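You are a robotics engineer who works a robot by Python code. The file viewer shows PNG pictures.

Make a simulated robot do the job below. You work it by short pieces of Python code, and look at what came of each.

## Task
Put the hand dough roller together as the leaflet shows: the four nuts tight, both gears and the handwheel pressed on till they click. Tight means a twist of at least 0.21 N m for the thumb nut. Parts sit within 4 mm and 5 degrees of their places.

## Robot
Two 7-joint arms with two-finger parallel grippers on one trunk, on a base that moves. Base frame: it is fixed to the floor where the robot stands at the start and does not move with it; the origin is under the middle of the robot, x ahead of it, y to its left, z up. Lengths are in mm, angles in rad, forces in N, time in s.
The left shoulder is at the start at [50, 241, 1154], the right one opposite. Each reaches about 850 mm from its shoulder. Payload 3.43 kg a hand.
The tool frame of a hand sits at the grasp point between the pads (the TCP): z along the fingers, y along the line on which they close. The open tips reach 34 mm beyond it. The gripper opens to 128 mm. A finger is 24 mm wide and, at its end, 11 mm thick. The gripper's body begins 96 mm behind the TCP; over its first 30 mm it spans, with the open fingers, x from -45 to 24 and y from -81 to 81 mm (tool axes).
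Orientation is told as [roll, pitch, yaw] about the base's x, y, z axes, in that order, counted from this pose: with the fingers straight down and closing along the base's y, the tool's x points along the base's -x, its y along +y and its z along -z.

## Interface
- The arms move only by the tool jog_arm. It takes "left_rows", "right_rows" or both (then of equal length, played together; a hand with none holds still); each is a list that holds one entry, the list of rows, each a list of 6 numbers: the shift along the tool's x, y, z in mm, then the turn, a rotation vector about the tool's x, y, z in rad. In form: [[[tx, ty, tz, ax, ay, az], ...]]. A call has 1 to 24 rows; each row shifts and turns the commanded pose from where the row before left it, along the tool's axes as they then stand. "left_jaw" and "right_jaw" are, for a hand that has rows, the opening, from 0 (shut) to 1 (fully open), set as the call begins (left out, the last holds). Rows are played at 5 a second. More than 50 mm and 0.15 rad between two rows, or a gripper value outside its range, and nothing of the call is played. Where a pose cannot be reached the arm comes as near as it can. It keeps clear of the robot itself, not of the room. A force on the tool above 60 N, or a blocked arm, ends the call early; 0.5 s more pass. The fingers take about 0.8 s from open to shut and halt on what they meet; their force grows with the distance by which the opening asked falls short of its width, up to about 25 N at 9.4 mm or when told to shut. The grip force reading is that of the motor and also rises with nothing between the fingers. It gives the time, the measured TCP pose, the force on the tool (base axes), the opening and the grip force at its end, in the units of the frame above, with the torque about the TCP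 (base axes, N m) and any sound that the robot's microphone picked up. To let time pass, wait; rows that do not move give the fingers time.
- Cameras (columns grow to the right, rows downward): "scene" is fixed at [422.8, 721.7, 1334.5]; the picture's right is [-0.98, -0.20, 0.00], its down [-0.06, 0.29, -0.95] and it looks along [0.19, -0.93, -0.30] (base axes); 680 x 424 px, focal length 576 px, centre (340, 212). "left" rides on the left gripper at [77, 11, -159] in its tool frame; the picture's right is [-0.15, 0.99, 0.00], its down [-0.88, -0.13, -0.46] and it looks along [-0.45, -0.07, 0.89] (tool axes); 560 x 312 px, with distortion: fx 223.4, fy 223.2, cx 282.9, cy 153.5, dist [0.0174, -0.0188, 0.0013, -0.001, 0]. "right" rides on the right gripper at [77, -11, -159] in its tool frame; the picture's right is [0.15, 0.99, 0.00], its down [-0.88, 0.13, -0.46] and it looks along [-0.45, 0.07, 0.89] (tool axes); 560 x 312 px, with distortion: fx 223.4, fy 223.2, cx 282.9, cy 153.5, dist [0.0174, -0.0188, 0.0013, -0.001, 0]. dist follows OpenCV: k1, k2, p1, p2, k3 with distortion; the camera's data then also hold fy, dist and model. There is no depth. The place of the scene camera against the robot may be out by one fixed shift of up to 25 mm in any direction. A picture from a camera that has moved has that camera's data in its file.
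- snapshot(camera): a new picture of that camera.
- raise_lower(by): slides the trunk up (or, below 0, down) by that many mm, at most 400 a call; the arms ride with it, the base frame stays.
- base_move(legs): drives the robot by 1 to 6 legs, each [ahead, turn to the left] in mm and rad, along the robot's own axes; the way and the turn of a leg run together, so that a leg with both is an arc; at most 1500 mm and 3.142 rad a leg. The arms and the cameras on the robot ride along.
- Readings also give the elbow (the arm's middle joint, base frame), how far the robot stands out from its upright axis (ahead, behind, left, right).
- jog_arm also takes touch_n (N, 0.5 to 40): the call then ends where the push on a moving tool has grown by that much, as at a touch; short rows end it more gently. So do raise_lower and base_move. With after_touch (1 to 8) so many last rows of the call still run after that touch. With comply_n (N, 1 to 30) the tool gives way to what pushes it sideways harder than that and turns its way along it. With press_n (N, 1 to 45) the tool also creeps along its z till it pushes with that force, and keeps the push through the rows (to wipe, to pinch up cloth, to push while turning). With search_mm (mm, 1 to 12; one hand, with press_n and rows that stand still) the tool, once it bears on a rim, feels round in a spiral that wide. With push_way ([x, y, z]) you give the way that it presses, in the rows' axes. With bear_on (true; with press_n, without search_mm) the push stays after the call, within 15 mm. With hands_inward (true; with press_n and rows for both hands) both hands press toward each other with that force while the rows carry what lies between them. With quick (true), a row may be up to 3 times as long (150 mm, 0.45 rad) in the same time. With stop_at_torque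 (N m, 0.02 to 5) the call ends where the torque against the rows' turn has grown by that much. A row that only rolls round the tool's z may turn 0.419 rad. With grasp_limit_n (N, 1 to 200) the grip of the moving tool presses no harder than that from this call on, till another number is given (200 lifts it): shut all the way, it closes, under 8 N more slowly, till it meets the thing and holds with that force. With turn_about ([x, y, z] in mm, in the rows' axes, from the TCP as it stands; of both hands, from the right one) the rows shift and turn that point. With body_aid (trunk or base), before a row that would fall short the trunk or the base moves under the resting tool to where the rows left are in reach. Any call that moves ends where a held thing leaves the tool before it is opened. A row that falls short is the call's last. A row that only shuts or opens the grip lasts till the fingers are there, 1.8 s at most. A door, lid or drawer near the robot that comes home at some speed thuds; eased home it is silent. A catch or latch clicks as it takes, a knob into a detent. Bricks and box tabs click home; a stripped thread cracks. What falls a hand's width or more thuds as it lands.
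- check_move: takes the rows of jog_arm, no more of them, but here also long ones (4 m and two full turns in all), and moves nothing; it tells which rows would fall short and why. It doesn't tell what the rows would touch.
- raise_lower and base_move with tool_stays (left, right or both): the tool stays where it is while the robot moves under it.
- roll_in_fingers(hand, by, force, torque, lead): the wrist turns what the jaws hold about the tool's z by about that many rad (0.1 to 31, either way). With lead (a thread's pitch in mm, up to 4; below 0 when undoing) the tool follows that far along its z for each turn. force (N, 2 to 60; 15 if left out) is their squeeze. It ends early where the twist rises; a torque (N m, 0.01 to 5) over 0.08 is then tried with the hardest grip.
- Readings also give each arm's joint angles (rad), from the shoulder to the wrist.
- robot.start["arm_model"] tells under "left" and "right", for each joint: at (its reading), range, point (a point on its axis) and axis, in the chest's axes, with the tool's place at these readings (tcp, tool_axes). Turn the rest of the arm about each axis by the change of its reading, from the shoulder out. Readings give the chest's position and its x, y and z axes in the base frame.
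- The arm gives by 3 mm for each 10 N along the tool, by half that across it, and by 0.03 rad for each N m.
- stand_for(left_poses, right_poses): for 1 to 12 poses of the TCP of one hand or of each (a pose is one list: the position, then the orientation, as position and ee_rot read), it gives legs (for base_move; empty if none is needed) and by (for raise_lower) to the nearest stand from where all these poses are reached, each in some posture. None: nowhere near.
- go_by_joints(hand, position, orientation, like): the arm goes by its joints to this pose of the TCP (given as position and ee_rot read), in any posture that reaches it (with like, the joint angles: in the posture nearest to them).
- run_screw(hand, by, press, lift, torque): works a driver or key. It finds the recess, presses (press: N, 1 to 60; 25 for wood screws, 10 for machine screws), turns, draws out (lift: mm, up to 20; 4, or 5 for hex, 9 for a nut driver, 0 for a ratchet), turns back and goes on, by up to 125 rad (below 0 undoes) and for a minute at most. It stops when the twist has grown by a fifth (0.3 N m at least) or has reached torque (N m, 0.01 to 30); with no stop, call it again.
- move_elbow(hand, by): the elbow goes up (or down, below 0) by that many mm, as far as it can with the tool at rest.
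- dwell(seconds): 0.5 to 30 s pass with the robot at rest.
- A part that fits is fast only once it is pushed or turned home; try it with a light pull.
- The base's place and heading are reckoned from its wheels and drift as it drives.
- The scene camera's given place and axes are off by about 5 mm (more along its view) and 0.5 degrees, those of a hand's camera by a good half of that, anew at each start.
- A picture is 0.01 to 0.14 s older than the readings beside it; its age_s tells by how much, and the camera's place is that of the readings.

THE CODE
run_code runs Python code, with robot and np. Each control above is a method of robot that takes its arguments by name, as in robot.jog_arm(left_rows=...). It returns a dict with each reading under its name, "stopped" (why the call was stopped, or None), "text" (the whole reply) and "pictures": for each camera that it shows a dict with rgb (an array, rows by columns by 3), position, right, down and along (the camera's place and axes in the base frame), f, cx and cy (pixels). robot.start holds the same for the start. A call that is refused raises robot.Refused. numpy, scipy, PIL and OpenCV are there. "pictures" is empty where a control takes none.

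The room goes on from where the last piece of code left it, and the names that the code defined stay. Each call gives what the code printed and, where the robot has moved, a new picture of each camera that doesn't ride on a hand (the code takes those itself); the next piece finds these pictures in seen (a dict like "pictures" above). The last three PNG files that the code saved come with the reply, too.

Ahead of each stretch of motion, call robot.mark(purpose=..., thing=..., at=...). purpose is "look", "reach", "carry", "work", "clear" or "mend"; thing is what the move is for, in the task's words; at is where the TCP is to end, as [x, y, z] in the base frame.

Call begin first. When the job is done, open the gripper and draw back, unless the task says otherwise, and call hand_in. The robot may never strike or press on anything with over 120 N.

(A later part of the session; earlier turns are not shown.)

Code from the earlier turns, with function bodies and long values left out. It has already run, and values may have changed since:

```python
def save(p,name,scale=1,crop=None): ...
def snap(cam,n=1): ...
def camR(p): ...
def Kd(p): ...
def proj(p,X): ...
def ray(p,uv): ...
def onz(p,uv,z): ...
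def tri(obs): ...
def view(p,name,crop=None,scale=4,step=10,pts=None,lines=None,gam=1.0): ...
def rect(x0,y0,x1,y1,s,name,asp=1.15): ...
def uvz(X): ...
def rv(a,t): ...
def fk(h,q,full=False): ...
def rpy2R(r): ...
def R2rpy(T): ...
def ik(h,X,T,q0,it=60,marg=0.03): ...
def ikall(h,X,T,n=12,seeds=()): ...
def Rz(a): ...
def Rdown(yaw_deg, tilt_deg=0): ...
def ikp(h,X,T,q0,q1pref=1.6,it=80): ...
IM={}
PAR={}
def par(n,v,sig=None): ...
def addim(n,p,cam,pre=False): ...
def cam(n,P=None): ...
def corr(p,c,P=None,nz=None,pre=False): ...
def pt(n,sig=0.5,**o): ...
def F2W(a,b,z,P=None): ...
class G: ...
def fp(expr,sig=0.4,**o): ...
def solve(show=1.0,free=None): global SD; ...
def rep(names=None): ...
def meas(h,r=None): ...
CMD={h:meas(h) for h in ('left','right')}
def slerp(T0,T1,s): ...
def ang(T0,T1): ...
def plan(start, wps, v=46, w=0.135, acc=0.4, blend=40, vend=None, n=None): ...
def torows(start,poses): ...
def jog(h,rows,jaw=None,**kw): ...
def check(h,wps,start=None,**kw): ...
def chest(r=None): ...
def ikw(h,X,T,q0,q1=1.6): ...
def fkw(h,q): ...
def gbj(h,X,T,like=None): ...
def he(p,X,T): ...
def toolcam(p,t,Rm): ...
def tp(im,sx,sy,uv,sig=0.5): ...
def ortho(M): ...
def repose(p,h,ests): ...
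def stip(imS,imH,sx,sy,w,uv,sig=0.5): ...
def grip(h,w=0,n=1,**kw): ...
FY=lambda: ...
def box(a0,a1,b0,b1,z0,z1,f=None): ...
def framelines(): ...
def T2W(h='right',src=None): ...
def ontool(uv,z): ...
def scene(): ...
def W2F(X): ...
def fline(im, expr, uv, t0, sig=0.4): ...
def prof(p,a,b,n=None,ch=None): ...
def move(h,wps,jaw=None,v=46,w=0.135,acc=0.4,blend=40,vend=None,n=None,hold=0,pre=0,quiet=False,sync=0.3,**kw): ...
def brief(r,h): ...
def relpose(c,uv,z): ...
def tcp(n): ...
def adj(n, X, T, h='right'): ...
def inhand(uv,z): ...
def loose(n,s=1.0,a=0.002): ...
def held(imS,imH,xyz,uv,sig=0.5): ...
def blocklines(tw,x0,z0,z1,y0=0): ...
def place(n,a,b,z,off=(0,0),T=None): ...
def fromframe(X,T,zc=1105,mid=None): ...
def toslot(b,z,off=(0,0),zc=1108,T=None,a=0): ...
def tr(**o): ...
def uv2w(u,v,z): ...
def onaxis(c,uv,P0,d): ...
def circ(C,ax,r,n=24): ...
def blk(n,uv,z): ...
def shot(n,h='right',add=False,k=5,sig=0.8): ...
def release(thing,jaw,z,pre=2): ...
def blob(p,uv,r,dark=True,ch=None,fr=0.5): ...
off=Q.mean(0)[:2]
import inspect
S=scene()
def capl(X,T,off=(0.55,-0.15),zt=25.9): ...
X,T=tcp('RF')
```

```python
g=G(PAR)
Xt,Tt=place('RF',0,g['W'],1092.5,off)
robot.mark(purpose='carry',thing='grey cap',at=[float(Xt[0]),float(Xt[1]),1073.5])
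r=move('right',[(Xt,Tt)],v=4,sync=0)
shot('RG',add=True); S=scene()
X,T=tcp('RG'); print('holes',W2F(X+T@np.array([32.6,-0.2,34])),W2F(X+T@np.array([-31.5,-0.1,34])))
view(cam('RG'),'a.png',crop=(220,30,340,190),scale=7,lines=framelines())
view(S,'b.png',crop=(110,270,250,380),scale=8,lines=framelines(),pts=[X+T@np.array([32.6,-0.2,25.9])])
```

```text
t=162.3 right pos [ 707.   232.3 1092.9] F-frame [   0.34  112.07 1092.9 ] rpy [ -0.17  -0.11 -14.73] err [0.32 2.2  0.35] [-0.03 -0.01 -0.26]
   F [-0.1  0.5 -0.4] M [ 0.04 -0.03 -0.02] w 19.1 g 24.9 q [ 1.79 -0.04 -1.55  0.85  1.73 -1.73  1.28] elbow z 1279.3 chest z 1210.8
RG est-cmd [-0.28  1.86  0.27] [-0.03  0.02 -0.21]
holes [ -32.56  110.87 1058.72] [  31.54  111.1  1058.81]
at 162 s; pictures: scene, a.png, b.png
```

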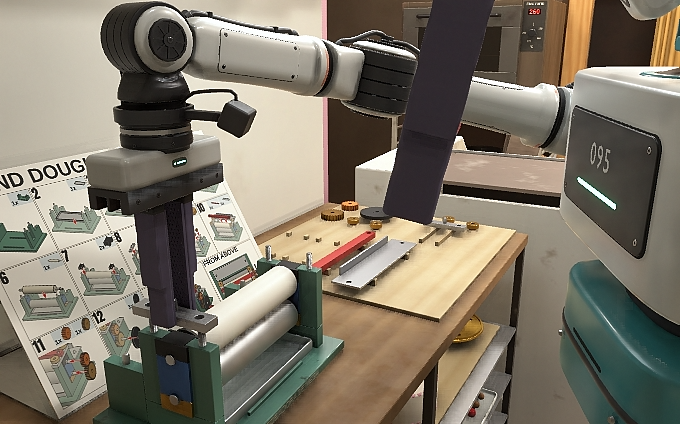

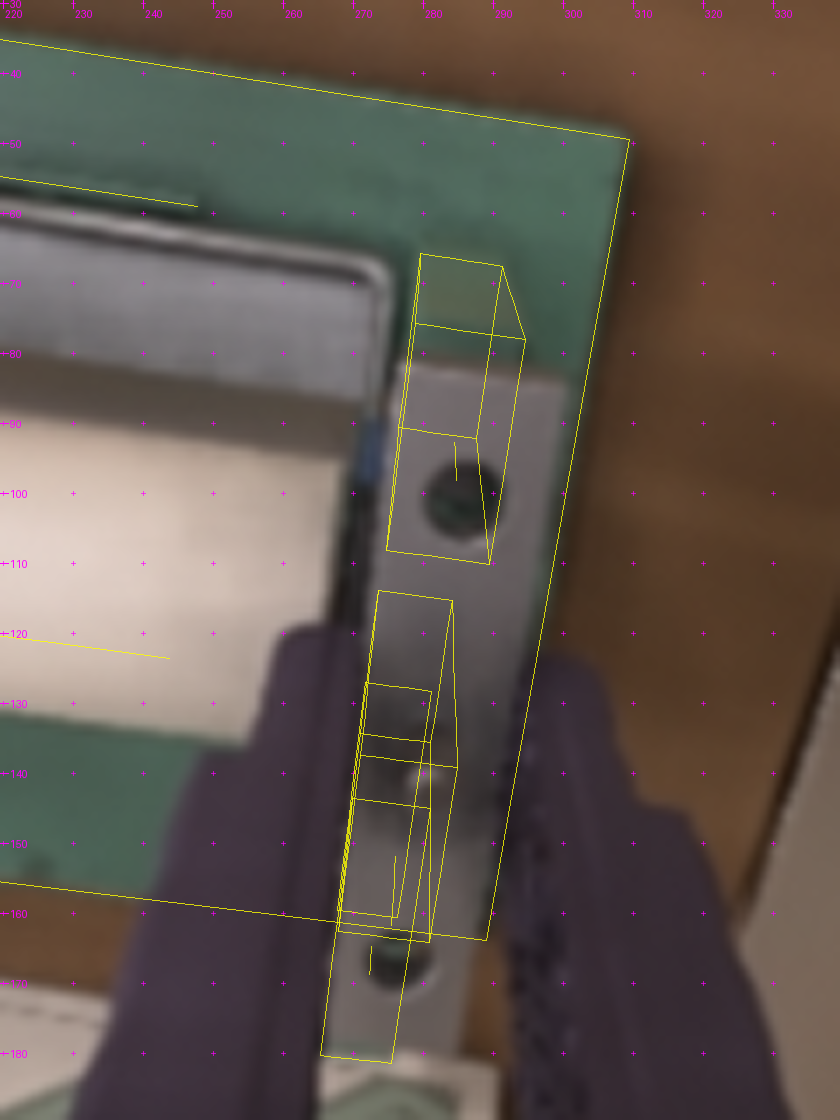

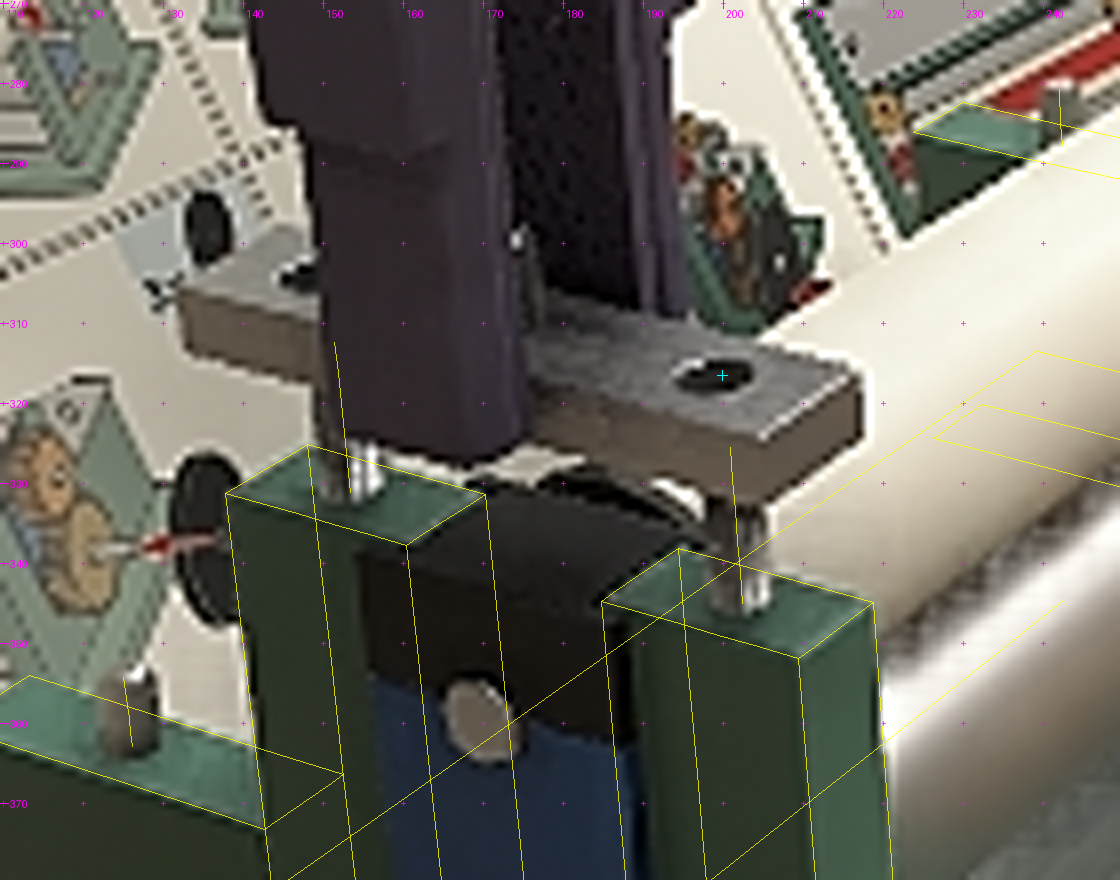

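```python
fp('(-P,W+T,zp)',0.6,RG=(294.5,78.0)); fp('(a0,Bh,zb)',0.5,RG=(309.6,49.3))
held('S','RG',(32.6,-0.2,25.9),(198.8,316.4),0.5)
solve(1.5)
X,T=tcp('RG'); print('holes',W2F(X+T@np.array([32.6,-0.2,34])),W2F(X+T@np.array([-31.5,-0.1,34])))
g=G(PAR)
Xt,Tt=place('RG',0,g['W'],1091.8,off); print(Xt-CMD['right'][0])
Xe=Xt.copy(); Xe[2]+=1074-1091.8
r=move('right',[(Xt,Tt,0.5),(Xe,Tt)],v=2.5,sync=0,touch_n=6)
S=scene(); view(S,'b.png',crop=(110,270,250,380),scale=8,step=0)
```

```text
rms 0.28435417346485464
holes [ -32.19  111.1  1058.76] [  31.91  111.32 1058.85]
[-0.14 -1.29 -1.01]
t=164.6 right pos [ 707.   230.4 1073.1] F-frame [   0.87  110.27 1073.1 ] rpy [ -0.23   0.   -14.73] err [ 0.69  0.1  -0.86] [-0.26  0.09 -0.14]
   F [-0.5  1.4 -0.1] M [ 0.03  0.02 -0.03] w 19.1 g 25.3 q [ 1.76 -0.02 -1.55  0.89  1.71 -1.7   1.3 ] elbow z 1266.8 chest z 1210.8
at 165 s; pictures: scene, b.png
```

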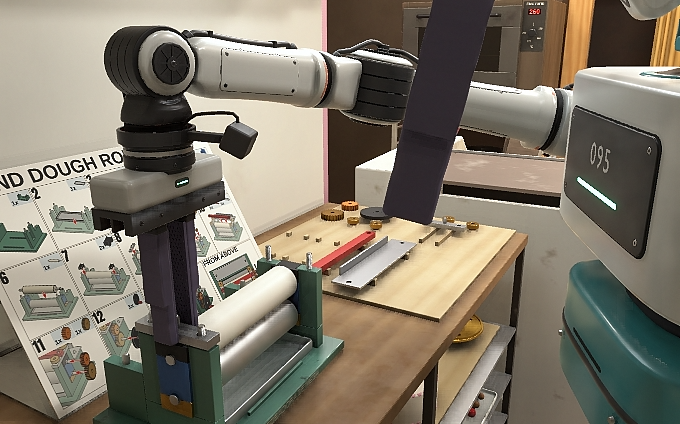

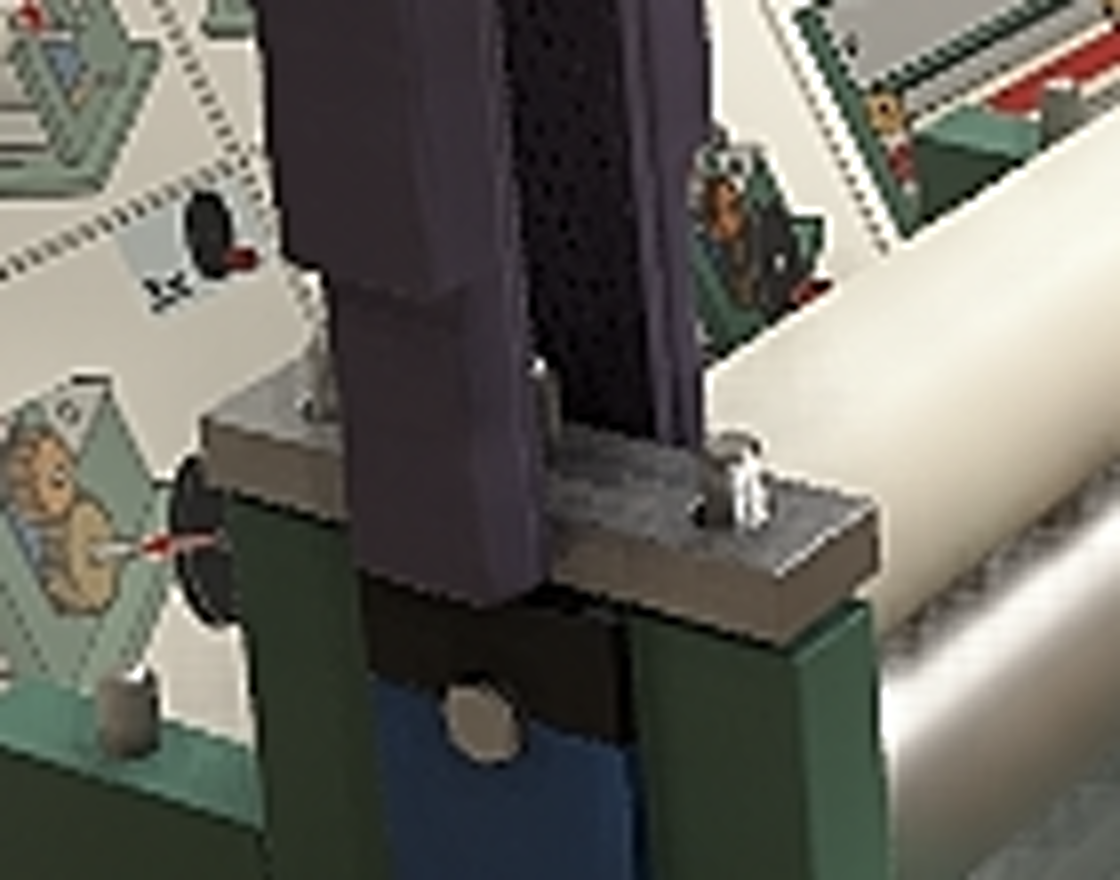

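```python
r=release('grey cap',31,1100)
c2=(PAR['cap2n']+PAR['cap2f'])/2; d=PAR['cap2f']-PAR['cap2n']; yaw2=np.degrees(np.arctan2(d[1],d[0])); print(c2,yaw2)
T2=Rdown(yaw2)
robot.mark(purpose='reach',thing='second grey cap',at=[float(c2[0]),float(c2[1]),964])
wps=[(F2W(0,100,1112),CMD['right'][1],12),(F2W(-45,-150,1112),slerp(CMD['right'][1],T2,0.4),70),([c2[0],c2[1],1030],T2,40),([c2[0],c2[1],985],T2)]
r=move('right',wps,v=49,sync=0)
shot('RH',add=True); S=scene()
view(cam('RH'),'a.png',crop=(200,30,360,190),scale=6,pts=[PAR['cap2n'],PAR['cap2f']])
view(S,'b.png',crop=(110,280,250,380),scale=8,step=10)
view(cam('RH'),'c.png',scale=2,step=50)
```

```text
[ 450.2  -507.36  936.85] -18.66791911921751
t=170.6 right pos [ 447.1 -506.5  986.9] F-frame [ -62.6  -668.54  986.9 ] rpy [  0.06   0.23 -19.02] err [-3.1   0.86  1.9 ] [ 0.13  0.2  -0.35]
   F [ 0.1 -0.2  0.7] M [-0.02 -0.01  0.02] w 31.0 g 0.0 q [ 1.59  1.97 -1.55  1.49  1.56 -1.61 -0.03] elbow z 1211.3 chest z 1212.1
RH est-cmd [-3.35  0.77  1.2 ] [ 0.14  0.2  -0.42]
at 171 s; pictures: scene, a.png, b.png, c.png
```

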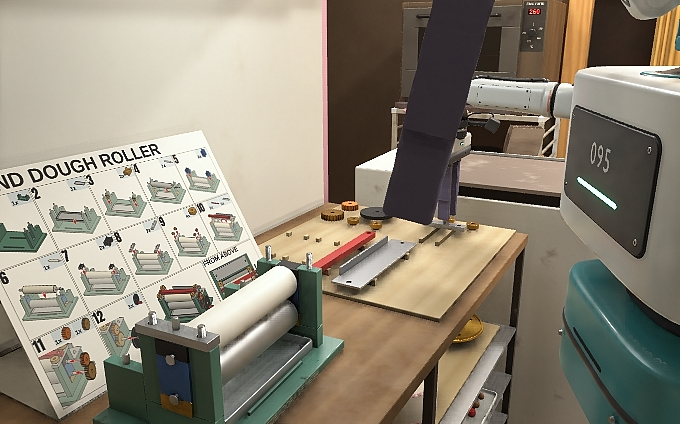

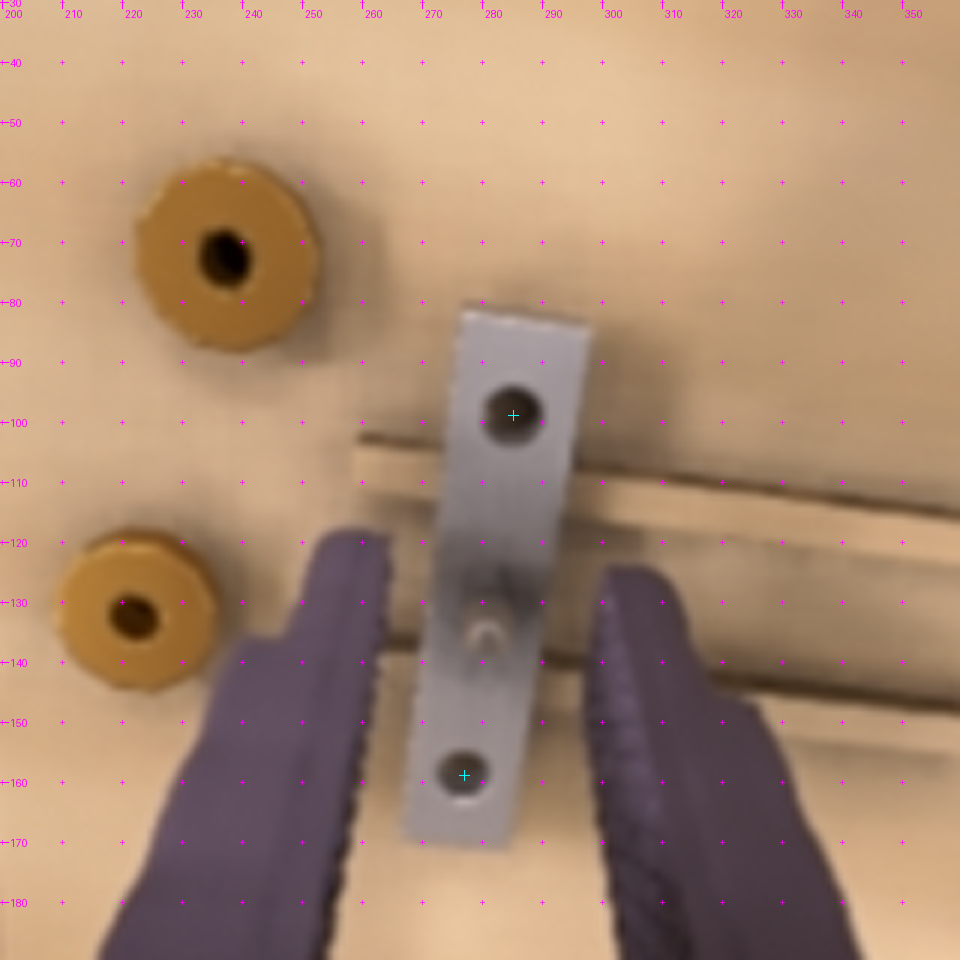

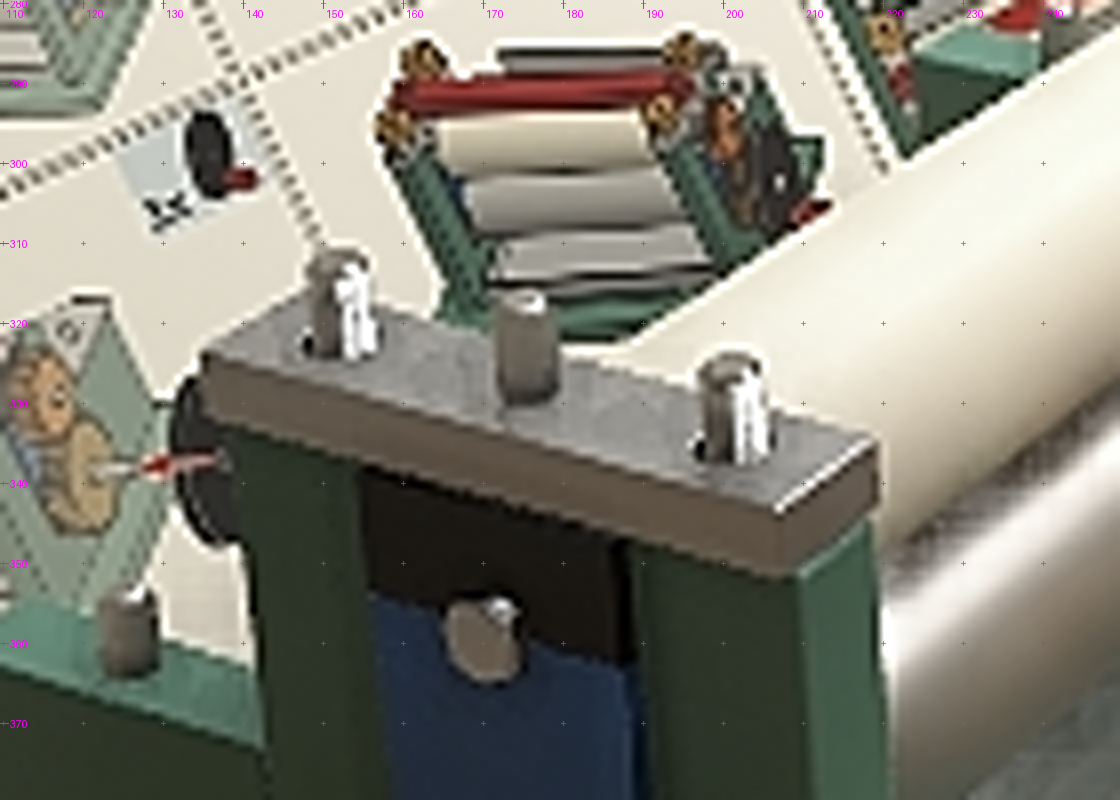

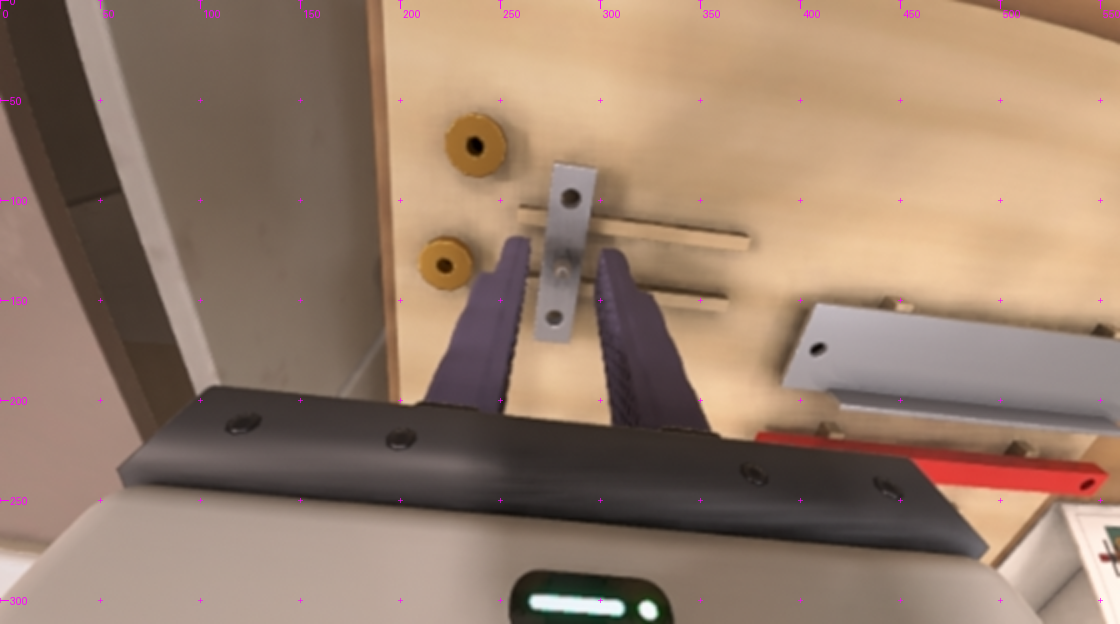

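```python
pt('cap2n',0.4,RH=(285.1,98.9)); pt('cap2f',0.4,RH=(276.8,158.6)); pt('nut1',0.5,RH=(237.2,72.7)); pt('nut2',0.5,RH=(222.0,132.4)); pt('plateHR',0.6,RH=(408.8,174.3)); pt('redHL',0.7,RH=(543.7,242))
solve(1.3)
for k in ['cap2n','cap2f','nut1','nut2','plateHR','redHL']: print(k,PAR[k])
c2=(PAR['cap2n']+PAR['cap2f'])/2; d=PAR['cap2f']-PAR['cap2n']; yaw2=np.degrees(np.arctan2(d[1],d[0]))
Xt,Tt=adj('RH',[c2[0],c2[1],964.0],Rdown(yaw2))
Xm=Xt.copy(); Xm[2]+=12
r=move('right',[(Xm,Tt,4),(Xt,Tt)],v=7,sync=0)
r=grip('right',0)
shot('RI')
view(cam('RI'),'a.png',crop=(230,60,340,190),scale=8)
```

```text
res L0 trayNL [-0.28  1.46]
rms 0.28334912278143987
cap2n [ 419.83 -497.14  936.87]
cap2f [ 480.53 -517.66  936.8 ]
nut1 [ 389.79 -535.38  930.63]
nut2 [ 442.77 -567.55  930.27]
plateHR [ 531.38 -376.34  932.53]
redHL [ 672.01 -191.52  941.02]
t=172.2 right pos [ 452.  -508.1  962.6] F-frame [ -57.46 -668.84  962.6 ] rpy [  0.     0.11 -18.56] err [ 1.9  -0.59 -1.4 ] [ 0.15  0.29 -0.23]
   F [ 0.7 -1.5  0.1] M [ 0.01 -0.01 -0.01] w 31.0 g 0.1 q [ 1.58  1.96 -1.61  1.48  1.57 -1.54 -0.04] elbow z 1205.0 chest z 1208.2
t=172.7 right pos [ 451.6 -508.2  962.5] F-frame [ -57.83 -669.03  962.5 ] rpy [  0.23  -0.34 -18.51] err [ 1.5  -0.69 -1.5 ] [ 0.23 -0.22 -0.18]
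   F [-0.6  0.  -0.3] M [ 0.01 -0.01  0.02] w 19.3 g 25.3 q [ 1.58  1.97 -1.61  1.48  1.57 -1.54 -0.04] elbow z 1207.4 chest z 1208.2
RI est-cmd [ 0.22 -0.66 -1.89] [ 0.24 -0.22 -0.15]
at 173 s; pictures: scene, a.png
```

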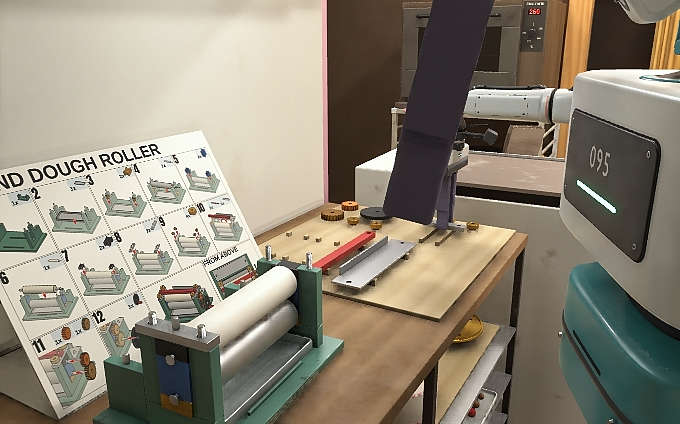

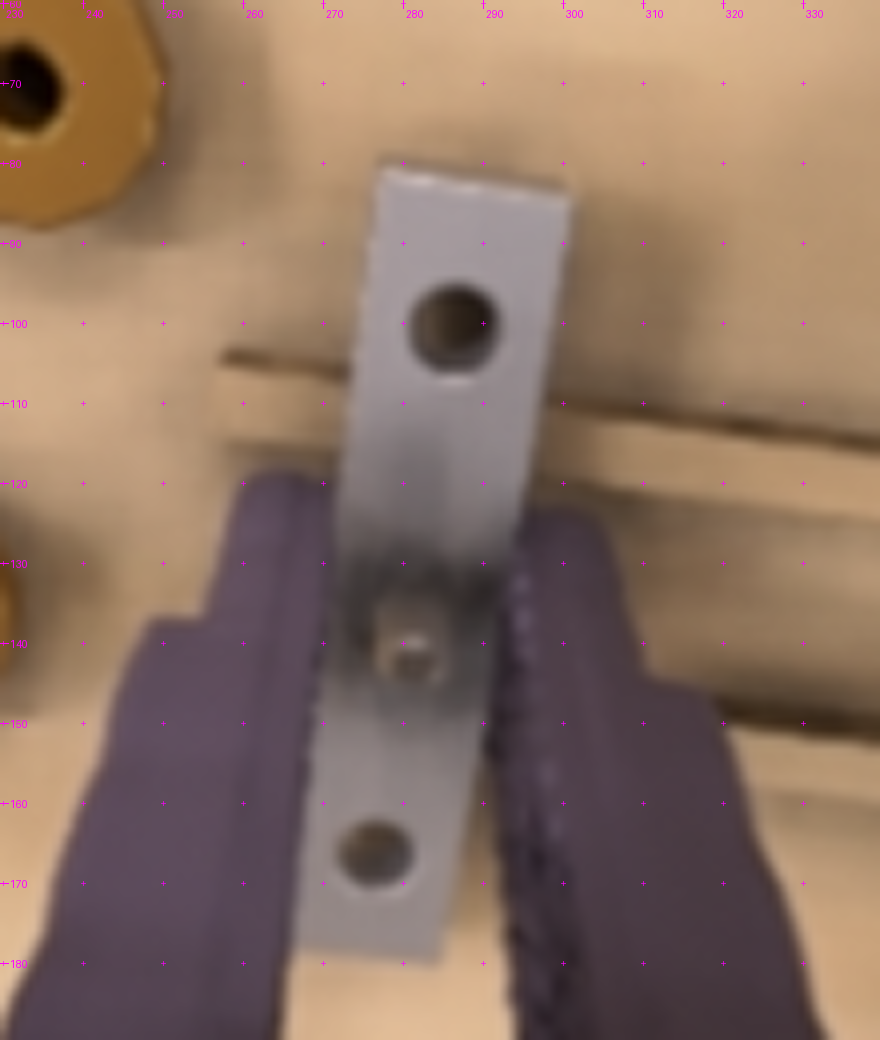

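```python
zt_=tcp('RI')[0][2]-936.85; Q=inhand([(286.4,100.6),(276.6,166.3)],zt_); print(zt_,np.linalg.norm(Q[0]-Q[1]))
off=Q.mean(0)[:2]; g=G(PAR)
Xt=F2W(0,-g['W'],1094)
robot.mark(purpose='carry',thing='second grey cap',at=[float(Xt[0]),float(Xt[1]),1073.5])
r=move('right',toslot(-g['W'],1096,off,zc=1116),v=49,sync=0)
shot('RJ',add=True); S=scene()
X,T=tcp('RJ'); print('holes',W2F(X+T@(Q[0]+[0,0,8])),W2F(X+T@(Q[1]+[0,0,8])))
view(cam('RJ'),'a.png',crop=(220,30,340,190),scale=7,lines=framelines())
view(S,'b.png',crop=(240,210,340,310),scale=10,lines=framelines(),pts=[X+T@Q[0],X+T@Q[1]])
```

```text
in hand [[33.0, 0.0, 25.6], [-30.8, -0.1, 25.6]] mean [ 1.09 -0.02 25.64]
25.635773426723404 63.78230372027163
t=176.3 right pos [ 655.2   18.6 1095.7] F-frame [   4.77 -107.74 1095.7 ] rpy [  0.11  -0.06 -14.78] err [ 4.14  1.28 -0.3 ] [ 0.1  -0.08 -0.01]
   F [-1.1  0.7 -0.5] M [-0.02  0.02 -0.02] w 18.7 g 24.8 q [ 1.79  0.71 -1.49  1.67  1.76 -1.77  1.36] elbow z 1266.6 chest z 1211.7
RJ est-cmd [ 3.15  0.6  -0.37] [ 0.07 -0.03  0.09]
holes [ -29.13 -108.69 1062.01] [  34.65 -108.69 1062.02]
at 176 s; pictures: scene, a.png, b.png
```

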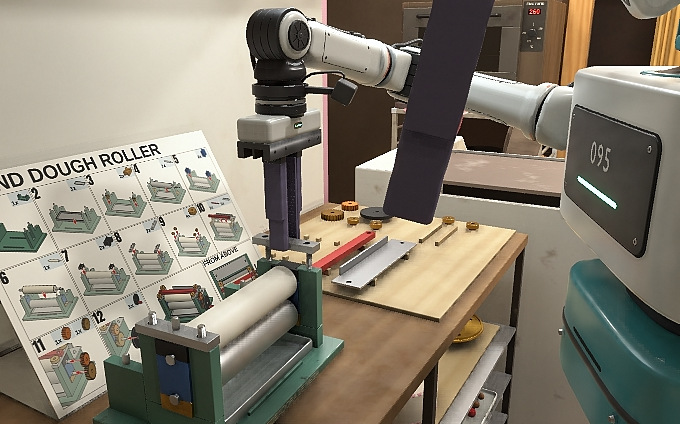

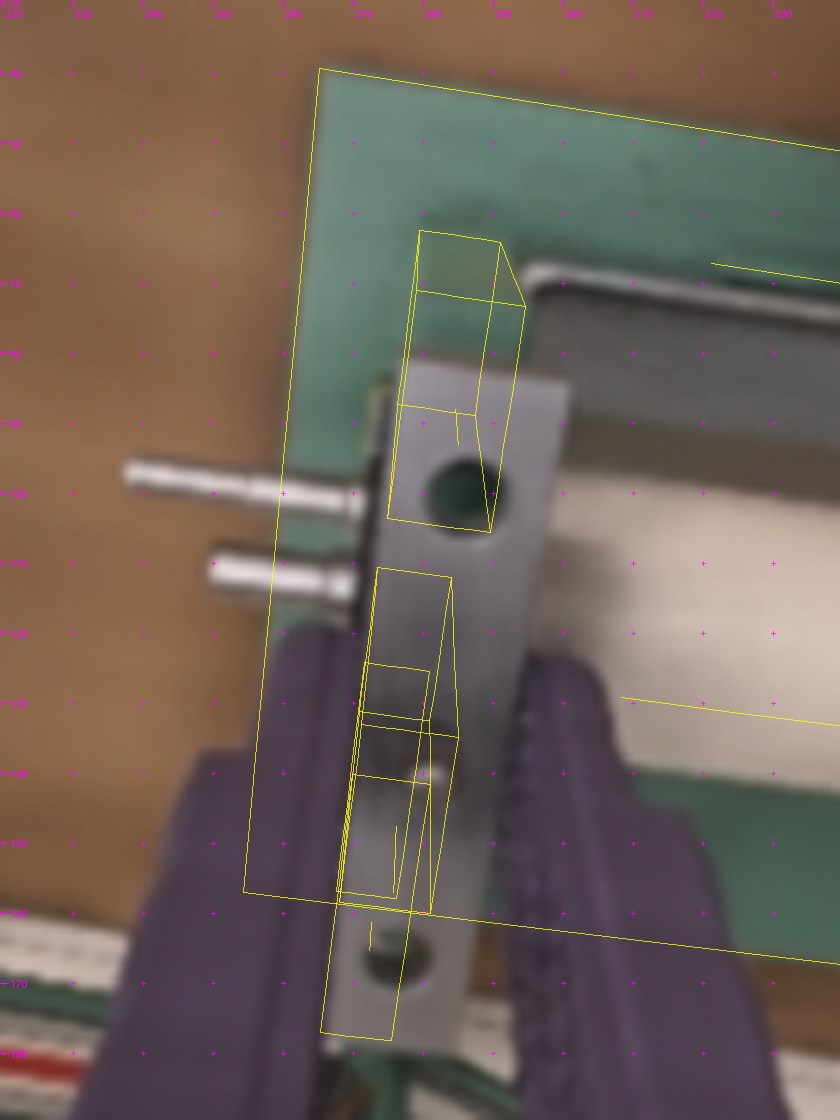

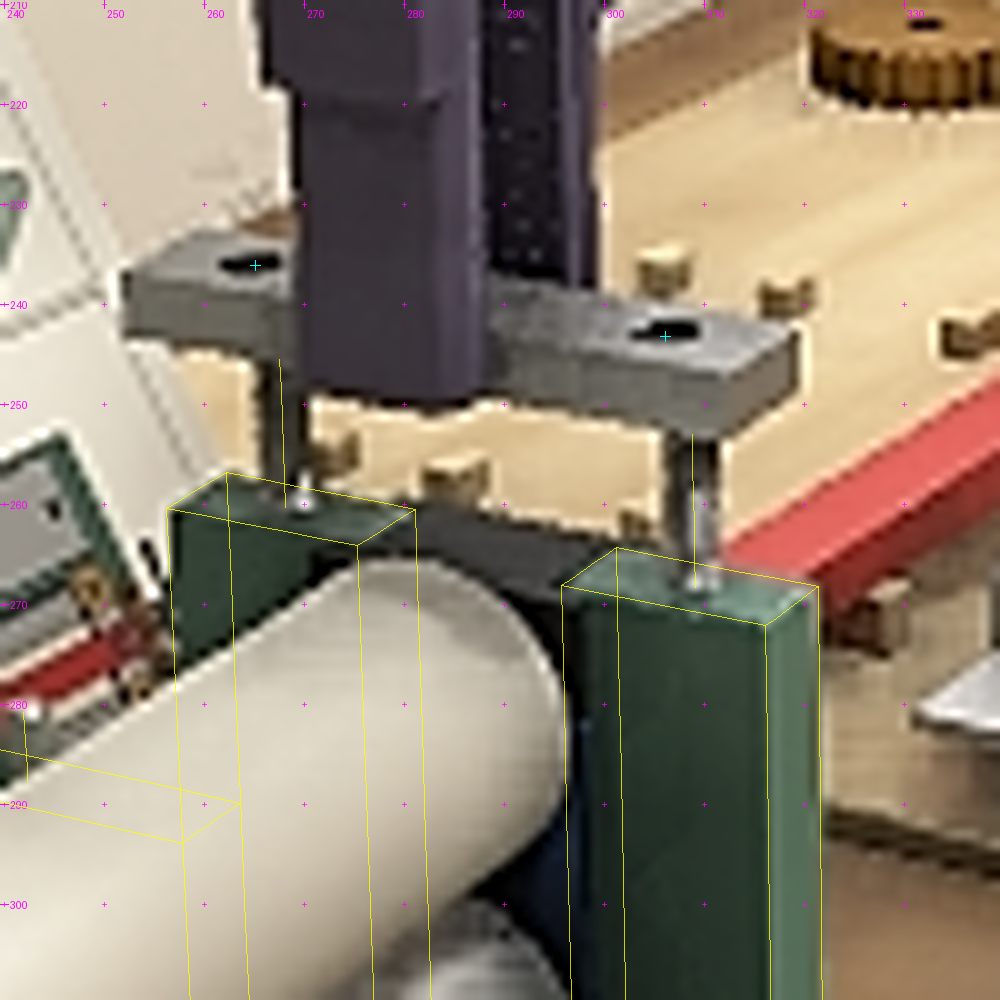

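```python
fp('(-P,-W+T,zp)',0.6,RJ=(294.7,73.2)); fp('(a0,-Bh,zb)',0.5,RJ=(265.0,39.2))
held('S','RJ',Q[0],(306.0,242.6),0.5); held('S','RJ',Q[1],(264.8,236.0),0.5)
solve(1.5); g=G(PAR)
def holes(n,Q,dz=8):
    X,T=tcp(n); print('holes',[W2F(X+T@(q+[0,0,dz])).round(1).tolist() for q in Q])
holes('RJ',Q)
Xt,Tt=place('RJ',0.2,-g['W']+0.2,1092.7,off); print(Xt-CMD['right'][0])
r=move('right',[(Xt,Tt)],v=4,sync=0)
shot('RK',add=True); S=scene(); holes('RK',Q); X,T=tcp('RK')
view(cam('RK'),'a.png',crop=(220,30,340,190),scale=7,lines=framelines())
view(S,'b.png',crop=(240,210,340,310),scale=10,lines=framelines(),pts=[X+T@Q[0],X+T@Q[1]])
```

```text
rms 0.28185697123934855
holes [[-29.0, -108.6, 1062.3], [34.8, -108.6, 1062.3]]
[-2.94 -0.46 -3.26]
t=177.3 right pos [ 652.9   16.2 1092.2] F-frame [   3.17 -110.64 1092.2 ] rpy [  0.    -0.11 -15.13] err [ 1.78 -1.23 -0.19] [ 0.04 -0.14 -0.28]
   F [-0.1  0.1 -0.4] M [ 0.    0.01 -0.04] w 18.7 g 25.3 q [ 1.78  0.72 -1.49  1.68  1.76 -1.77  1.37] elbow z 1265.8 chest z 1211.7
RK est-cmd [ 0.72 -0.88 -0.23] [ 0.1  -0.06 -0.32]
holes [[-31.1, -110.2, 1058.6], [32.7, -110.7, 1058.6]]
at 177 s; pictures: scene, a.png, b.png
```

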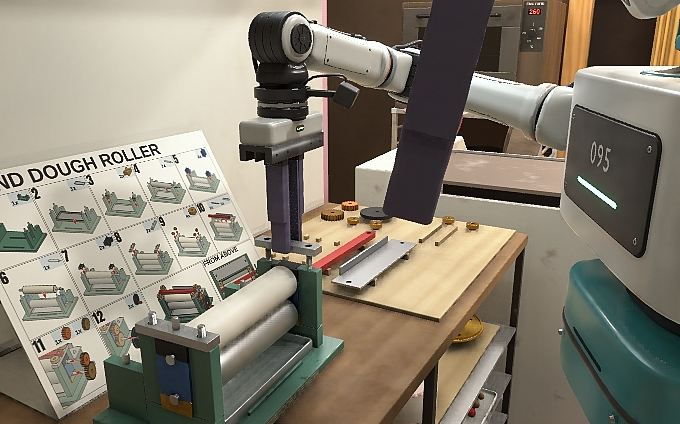

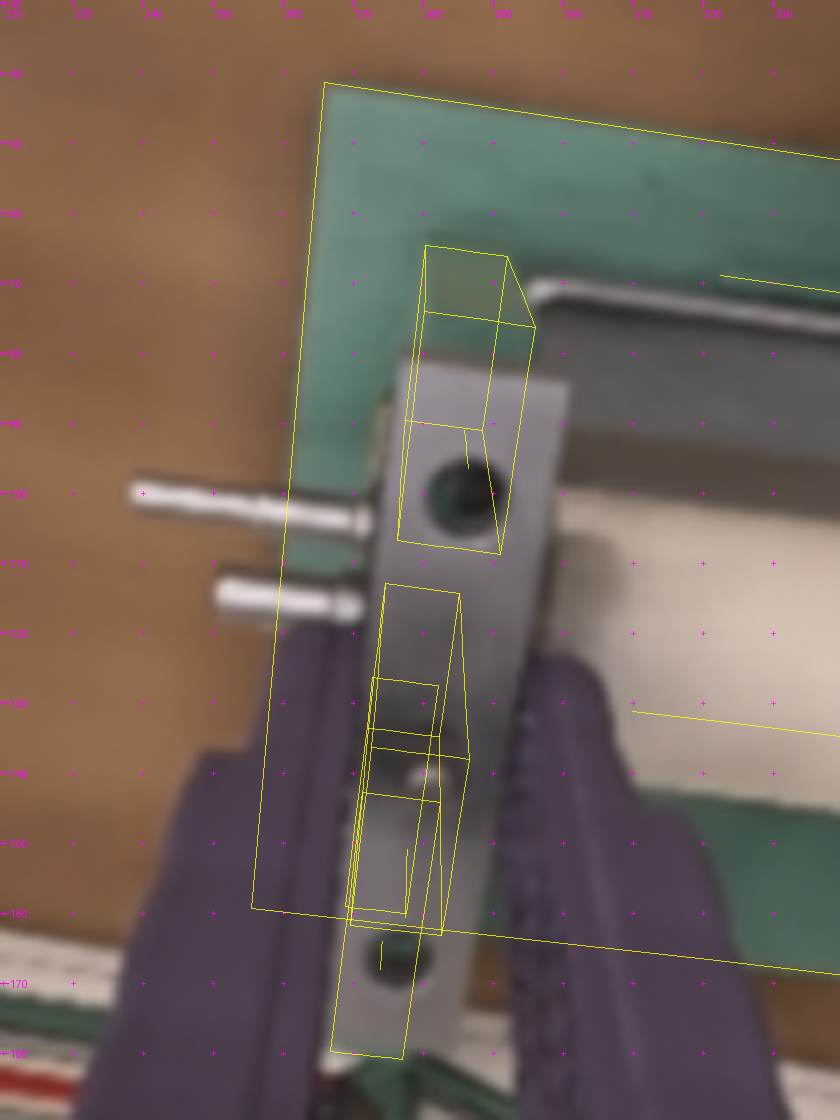

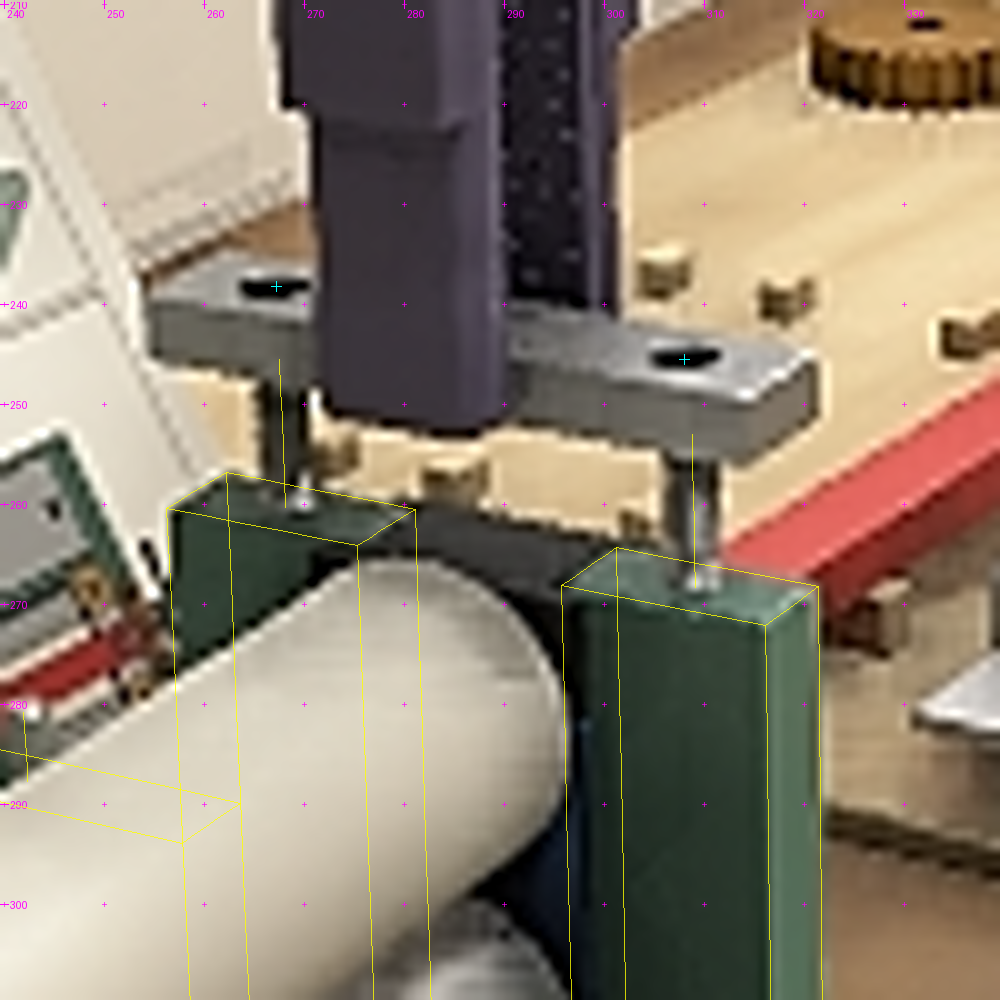

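```python
held('S','RK',Q[0],(308.0,245.1),0.5); held('S','RK',Q[1],(267.0,238.3),0.5); fp('(a0,-Bh,zb)',0.5,RK=(265.8,41.3))
solve(1.5); g=G(PAR); holes('RK',Q)
Xt,Tt=place('RK',0,-g['W'],1091.3,off); print(Xt-CMD['right'][0])
Xe=Xt.copy(); Xe[2]+=1074.2-1091.3
r=move('right',[(Xt,Tt,0.5),(Xe,Tt)],v=2.5,sync=0,touch_n=6)
S=scene(); view(S,'b.png',crop=(240,210,340,310),scale=10,step=0)
```

```text
rms 0.2808749618985572
holes [[-31.0, -110.1, 1058.7], [32.8, -110.6, 1058.7]]
[-0.75  0.57 -1.06]
t=179.6 right pos [ 651.3   17.2 1075.3] F-frame [   1.38 -110.07 1075.3 ] rpy [  0.06   0.06 -14.67] err [ 0.36 -0.1   1.25] [ 0.17 -0.01 -0.19]
   F [-0.3  0.5 -0.4] M [-0.03  0.   -0.01] w 18.7 g 24.7 q [ 1.75  0.72 -1.5   1.7   1.73 -1.74  1.37] elbow z 1257.1 chest z 1211.7
at 180 s; pictures: scene, b.png
```

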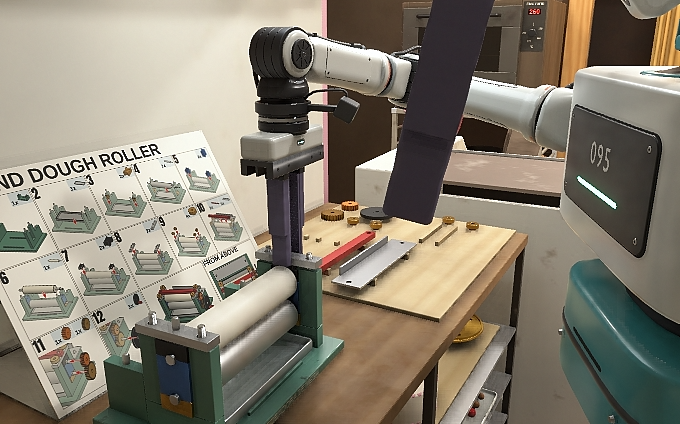

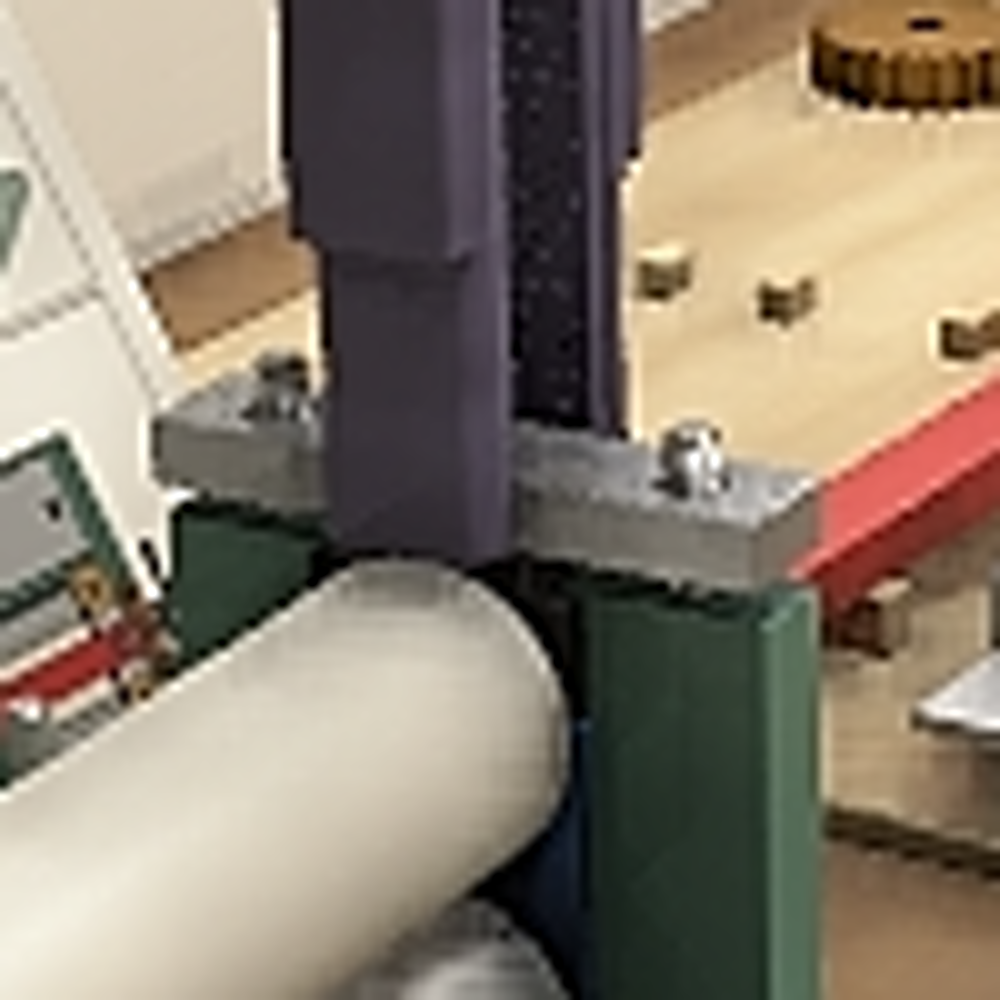

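```python
am=robot.start['arm_model']['right']
print(am if not isinstance(am,dict) else {k:(v if k!='joints' else [(j['at'],j['range']) for j in v]) for k,v in am.items()})
c=cam('RH')
for nm,pts in {'nut1':[(222,70),(253,75),(237,56),(238,88.3)],'nut2':[(208.5,131),(236,133),(222,119.5),(222,145)]}.items():
    Qn=onz(c,pts,PAR[nm][2]); print(nm,np.linalg.norm(Qn[:,:2]-PAR[nm][:2],axis=1))
view(cam('RH'),'a.png',crop=(200,45,270,150),scale=10,step=10,gam=0.8)
S=scene(); view(S,'b.png',crop=(430,205,490,240),scale=18,step=10,pts=[PAR['nut1'],PAR['nut2'],[PAR['nut1'][0],PAR['nut1'][1],917]])
view(S,'c.png',crop=(315,190,400,240),scale=14,step=10)
```

```text
{'at': [0.00908, 2.19807, 0.58783, 1.94011, -0.75398, 1.786, -2.48535], 'range': [[-1.15192, 2.96706], [-0.40143, 2.56563], [-2.56563, 2.56563], [0.03491, 2.51327], [-2.86234, 2.86234], [-2.00713, 2.00713], [-3.00197, 3.00197]], 'point': [[50.0, -176.8, 0.0], [50.0, -241.2, 0.0], [49.5, -316.4, 54.6], [64.9, -485.6, 191.1], [145.1, -441.2, 225.8], [303.1, -319.7, 269.5], [303.1, -319.7, 214.5]], 'axis': [[0.0, -1.0, 0.0], [-1.0, 0.0, -0.009], [-0.0053, -0.8097, 0.5869], [-0.5606, 0.4884, 0.6688], [0.7742, 0.5957, 0.2139], [-0.6099, 0.7925, 0.0], [0.0002, 0.0002, -1.0]], 'slides': [False, False, False, False, False, False, False], 'tcp': [303.1, -319.6, 33.5], 'tool_axes': [[-1.0, 0.0003, -0.0002], [0.0003, 1.0, 0.0002], [0.0002, 0.0002, -1.0]]}
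nut1 [13.8  14.17 14.03 13.78]
nut2 [13.46 14.44 13.98 14.34]
at 180 s; pictures: a.png, b.png, c.png
```

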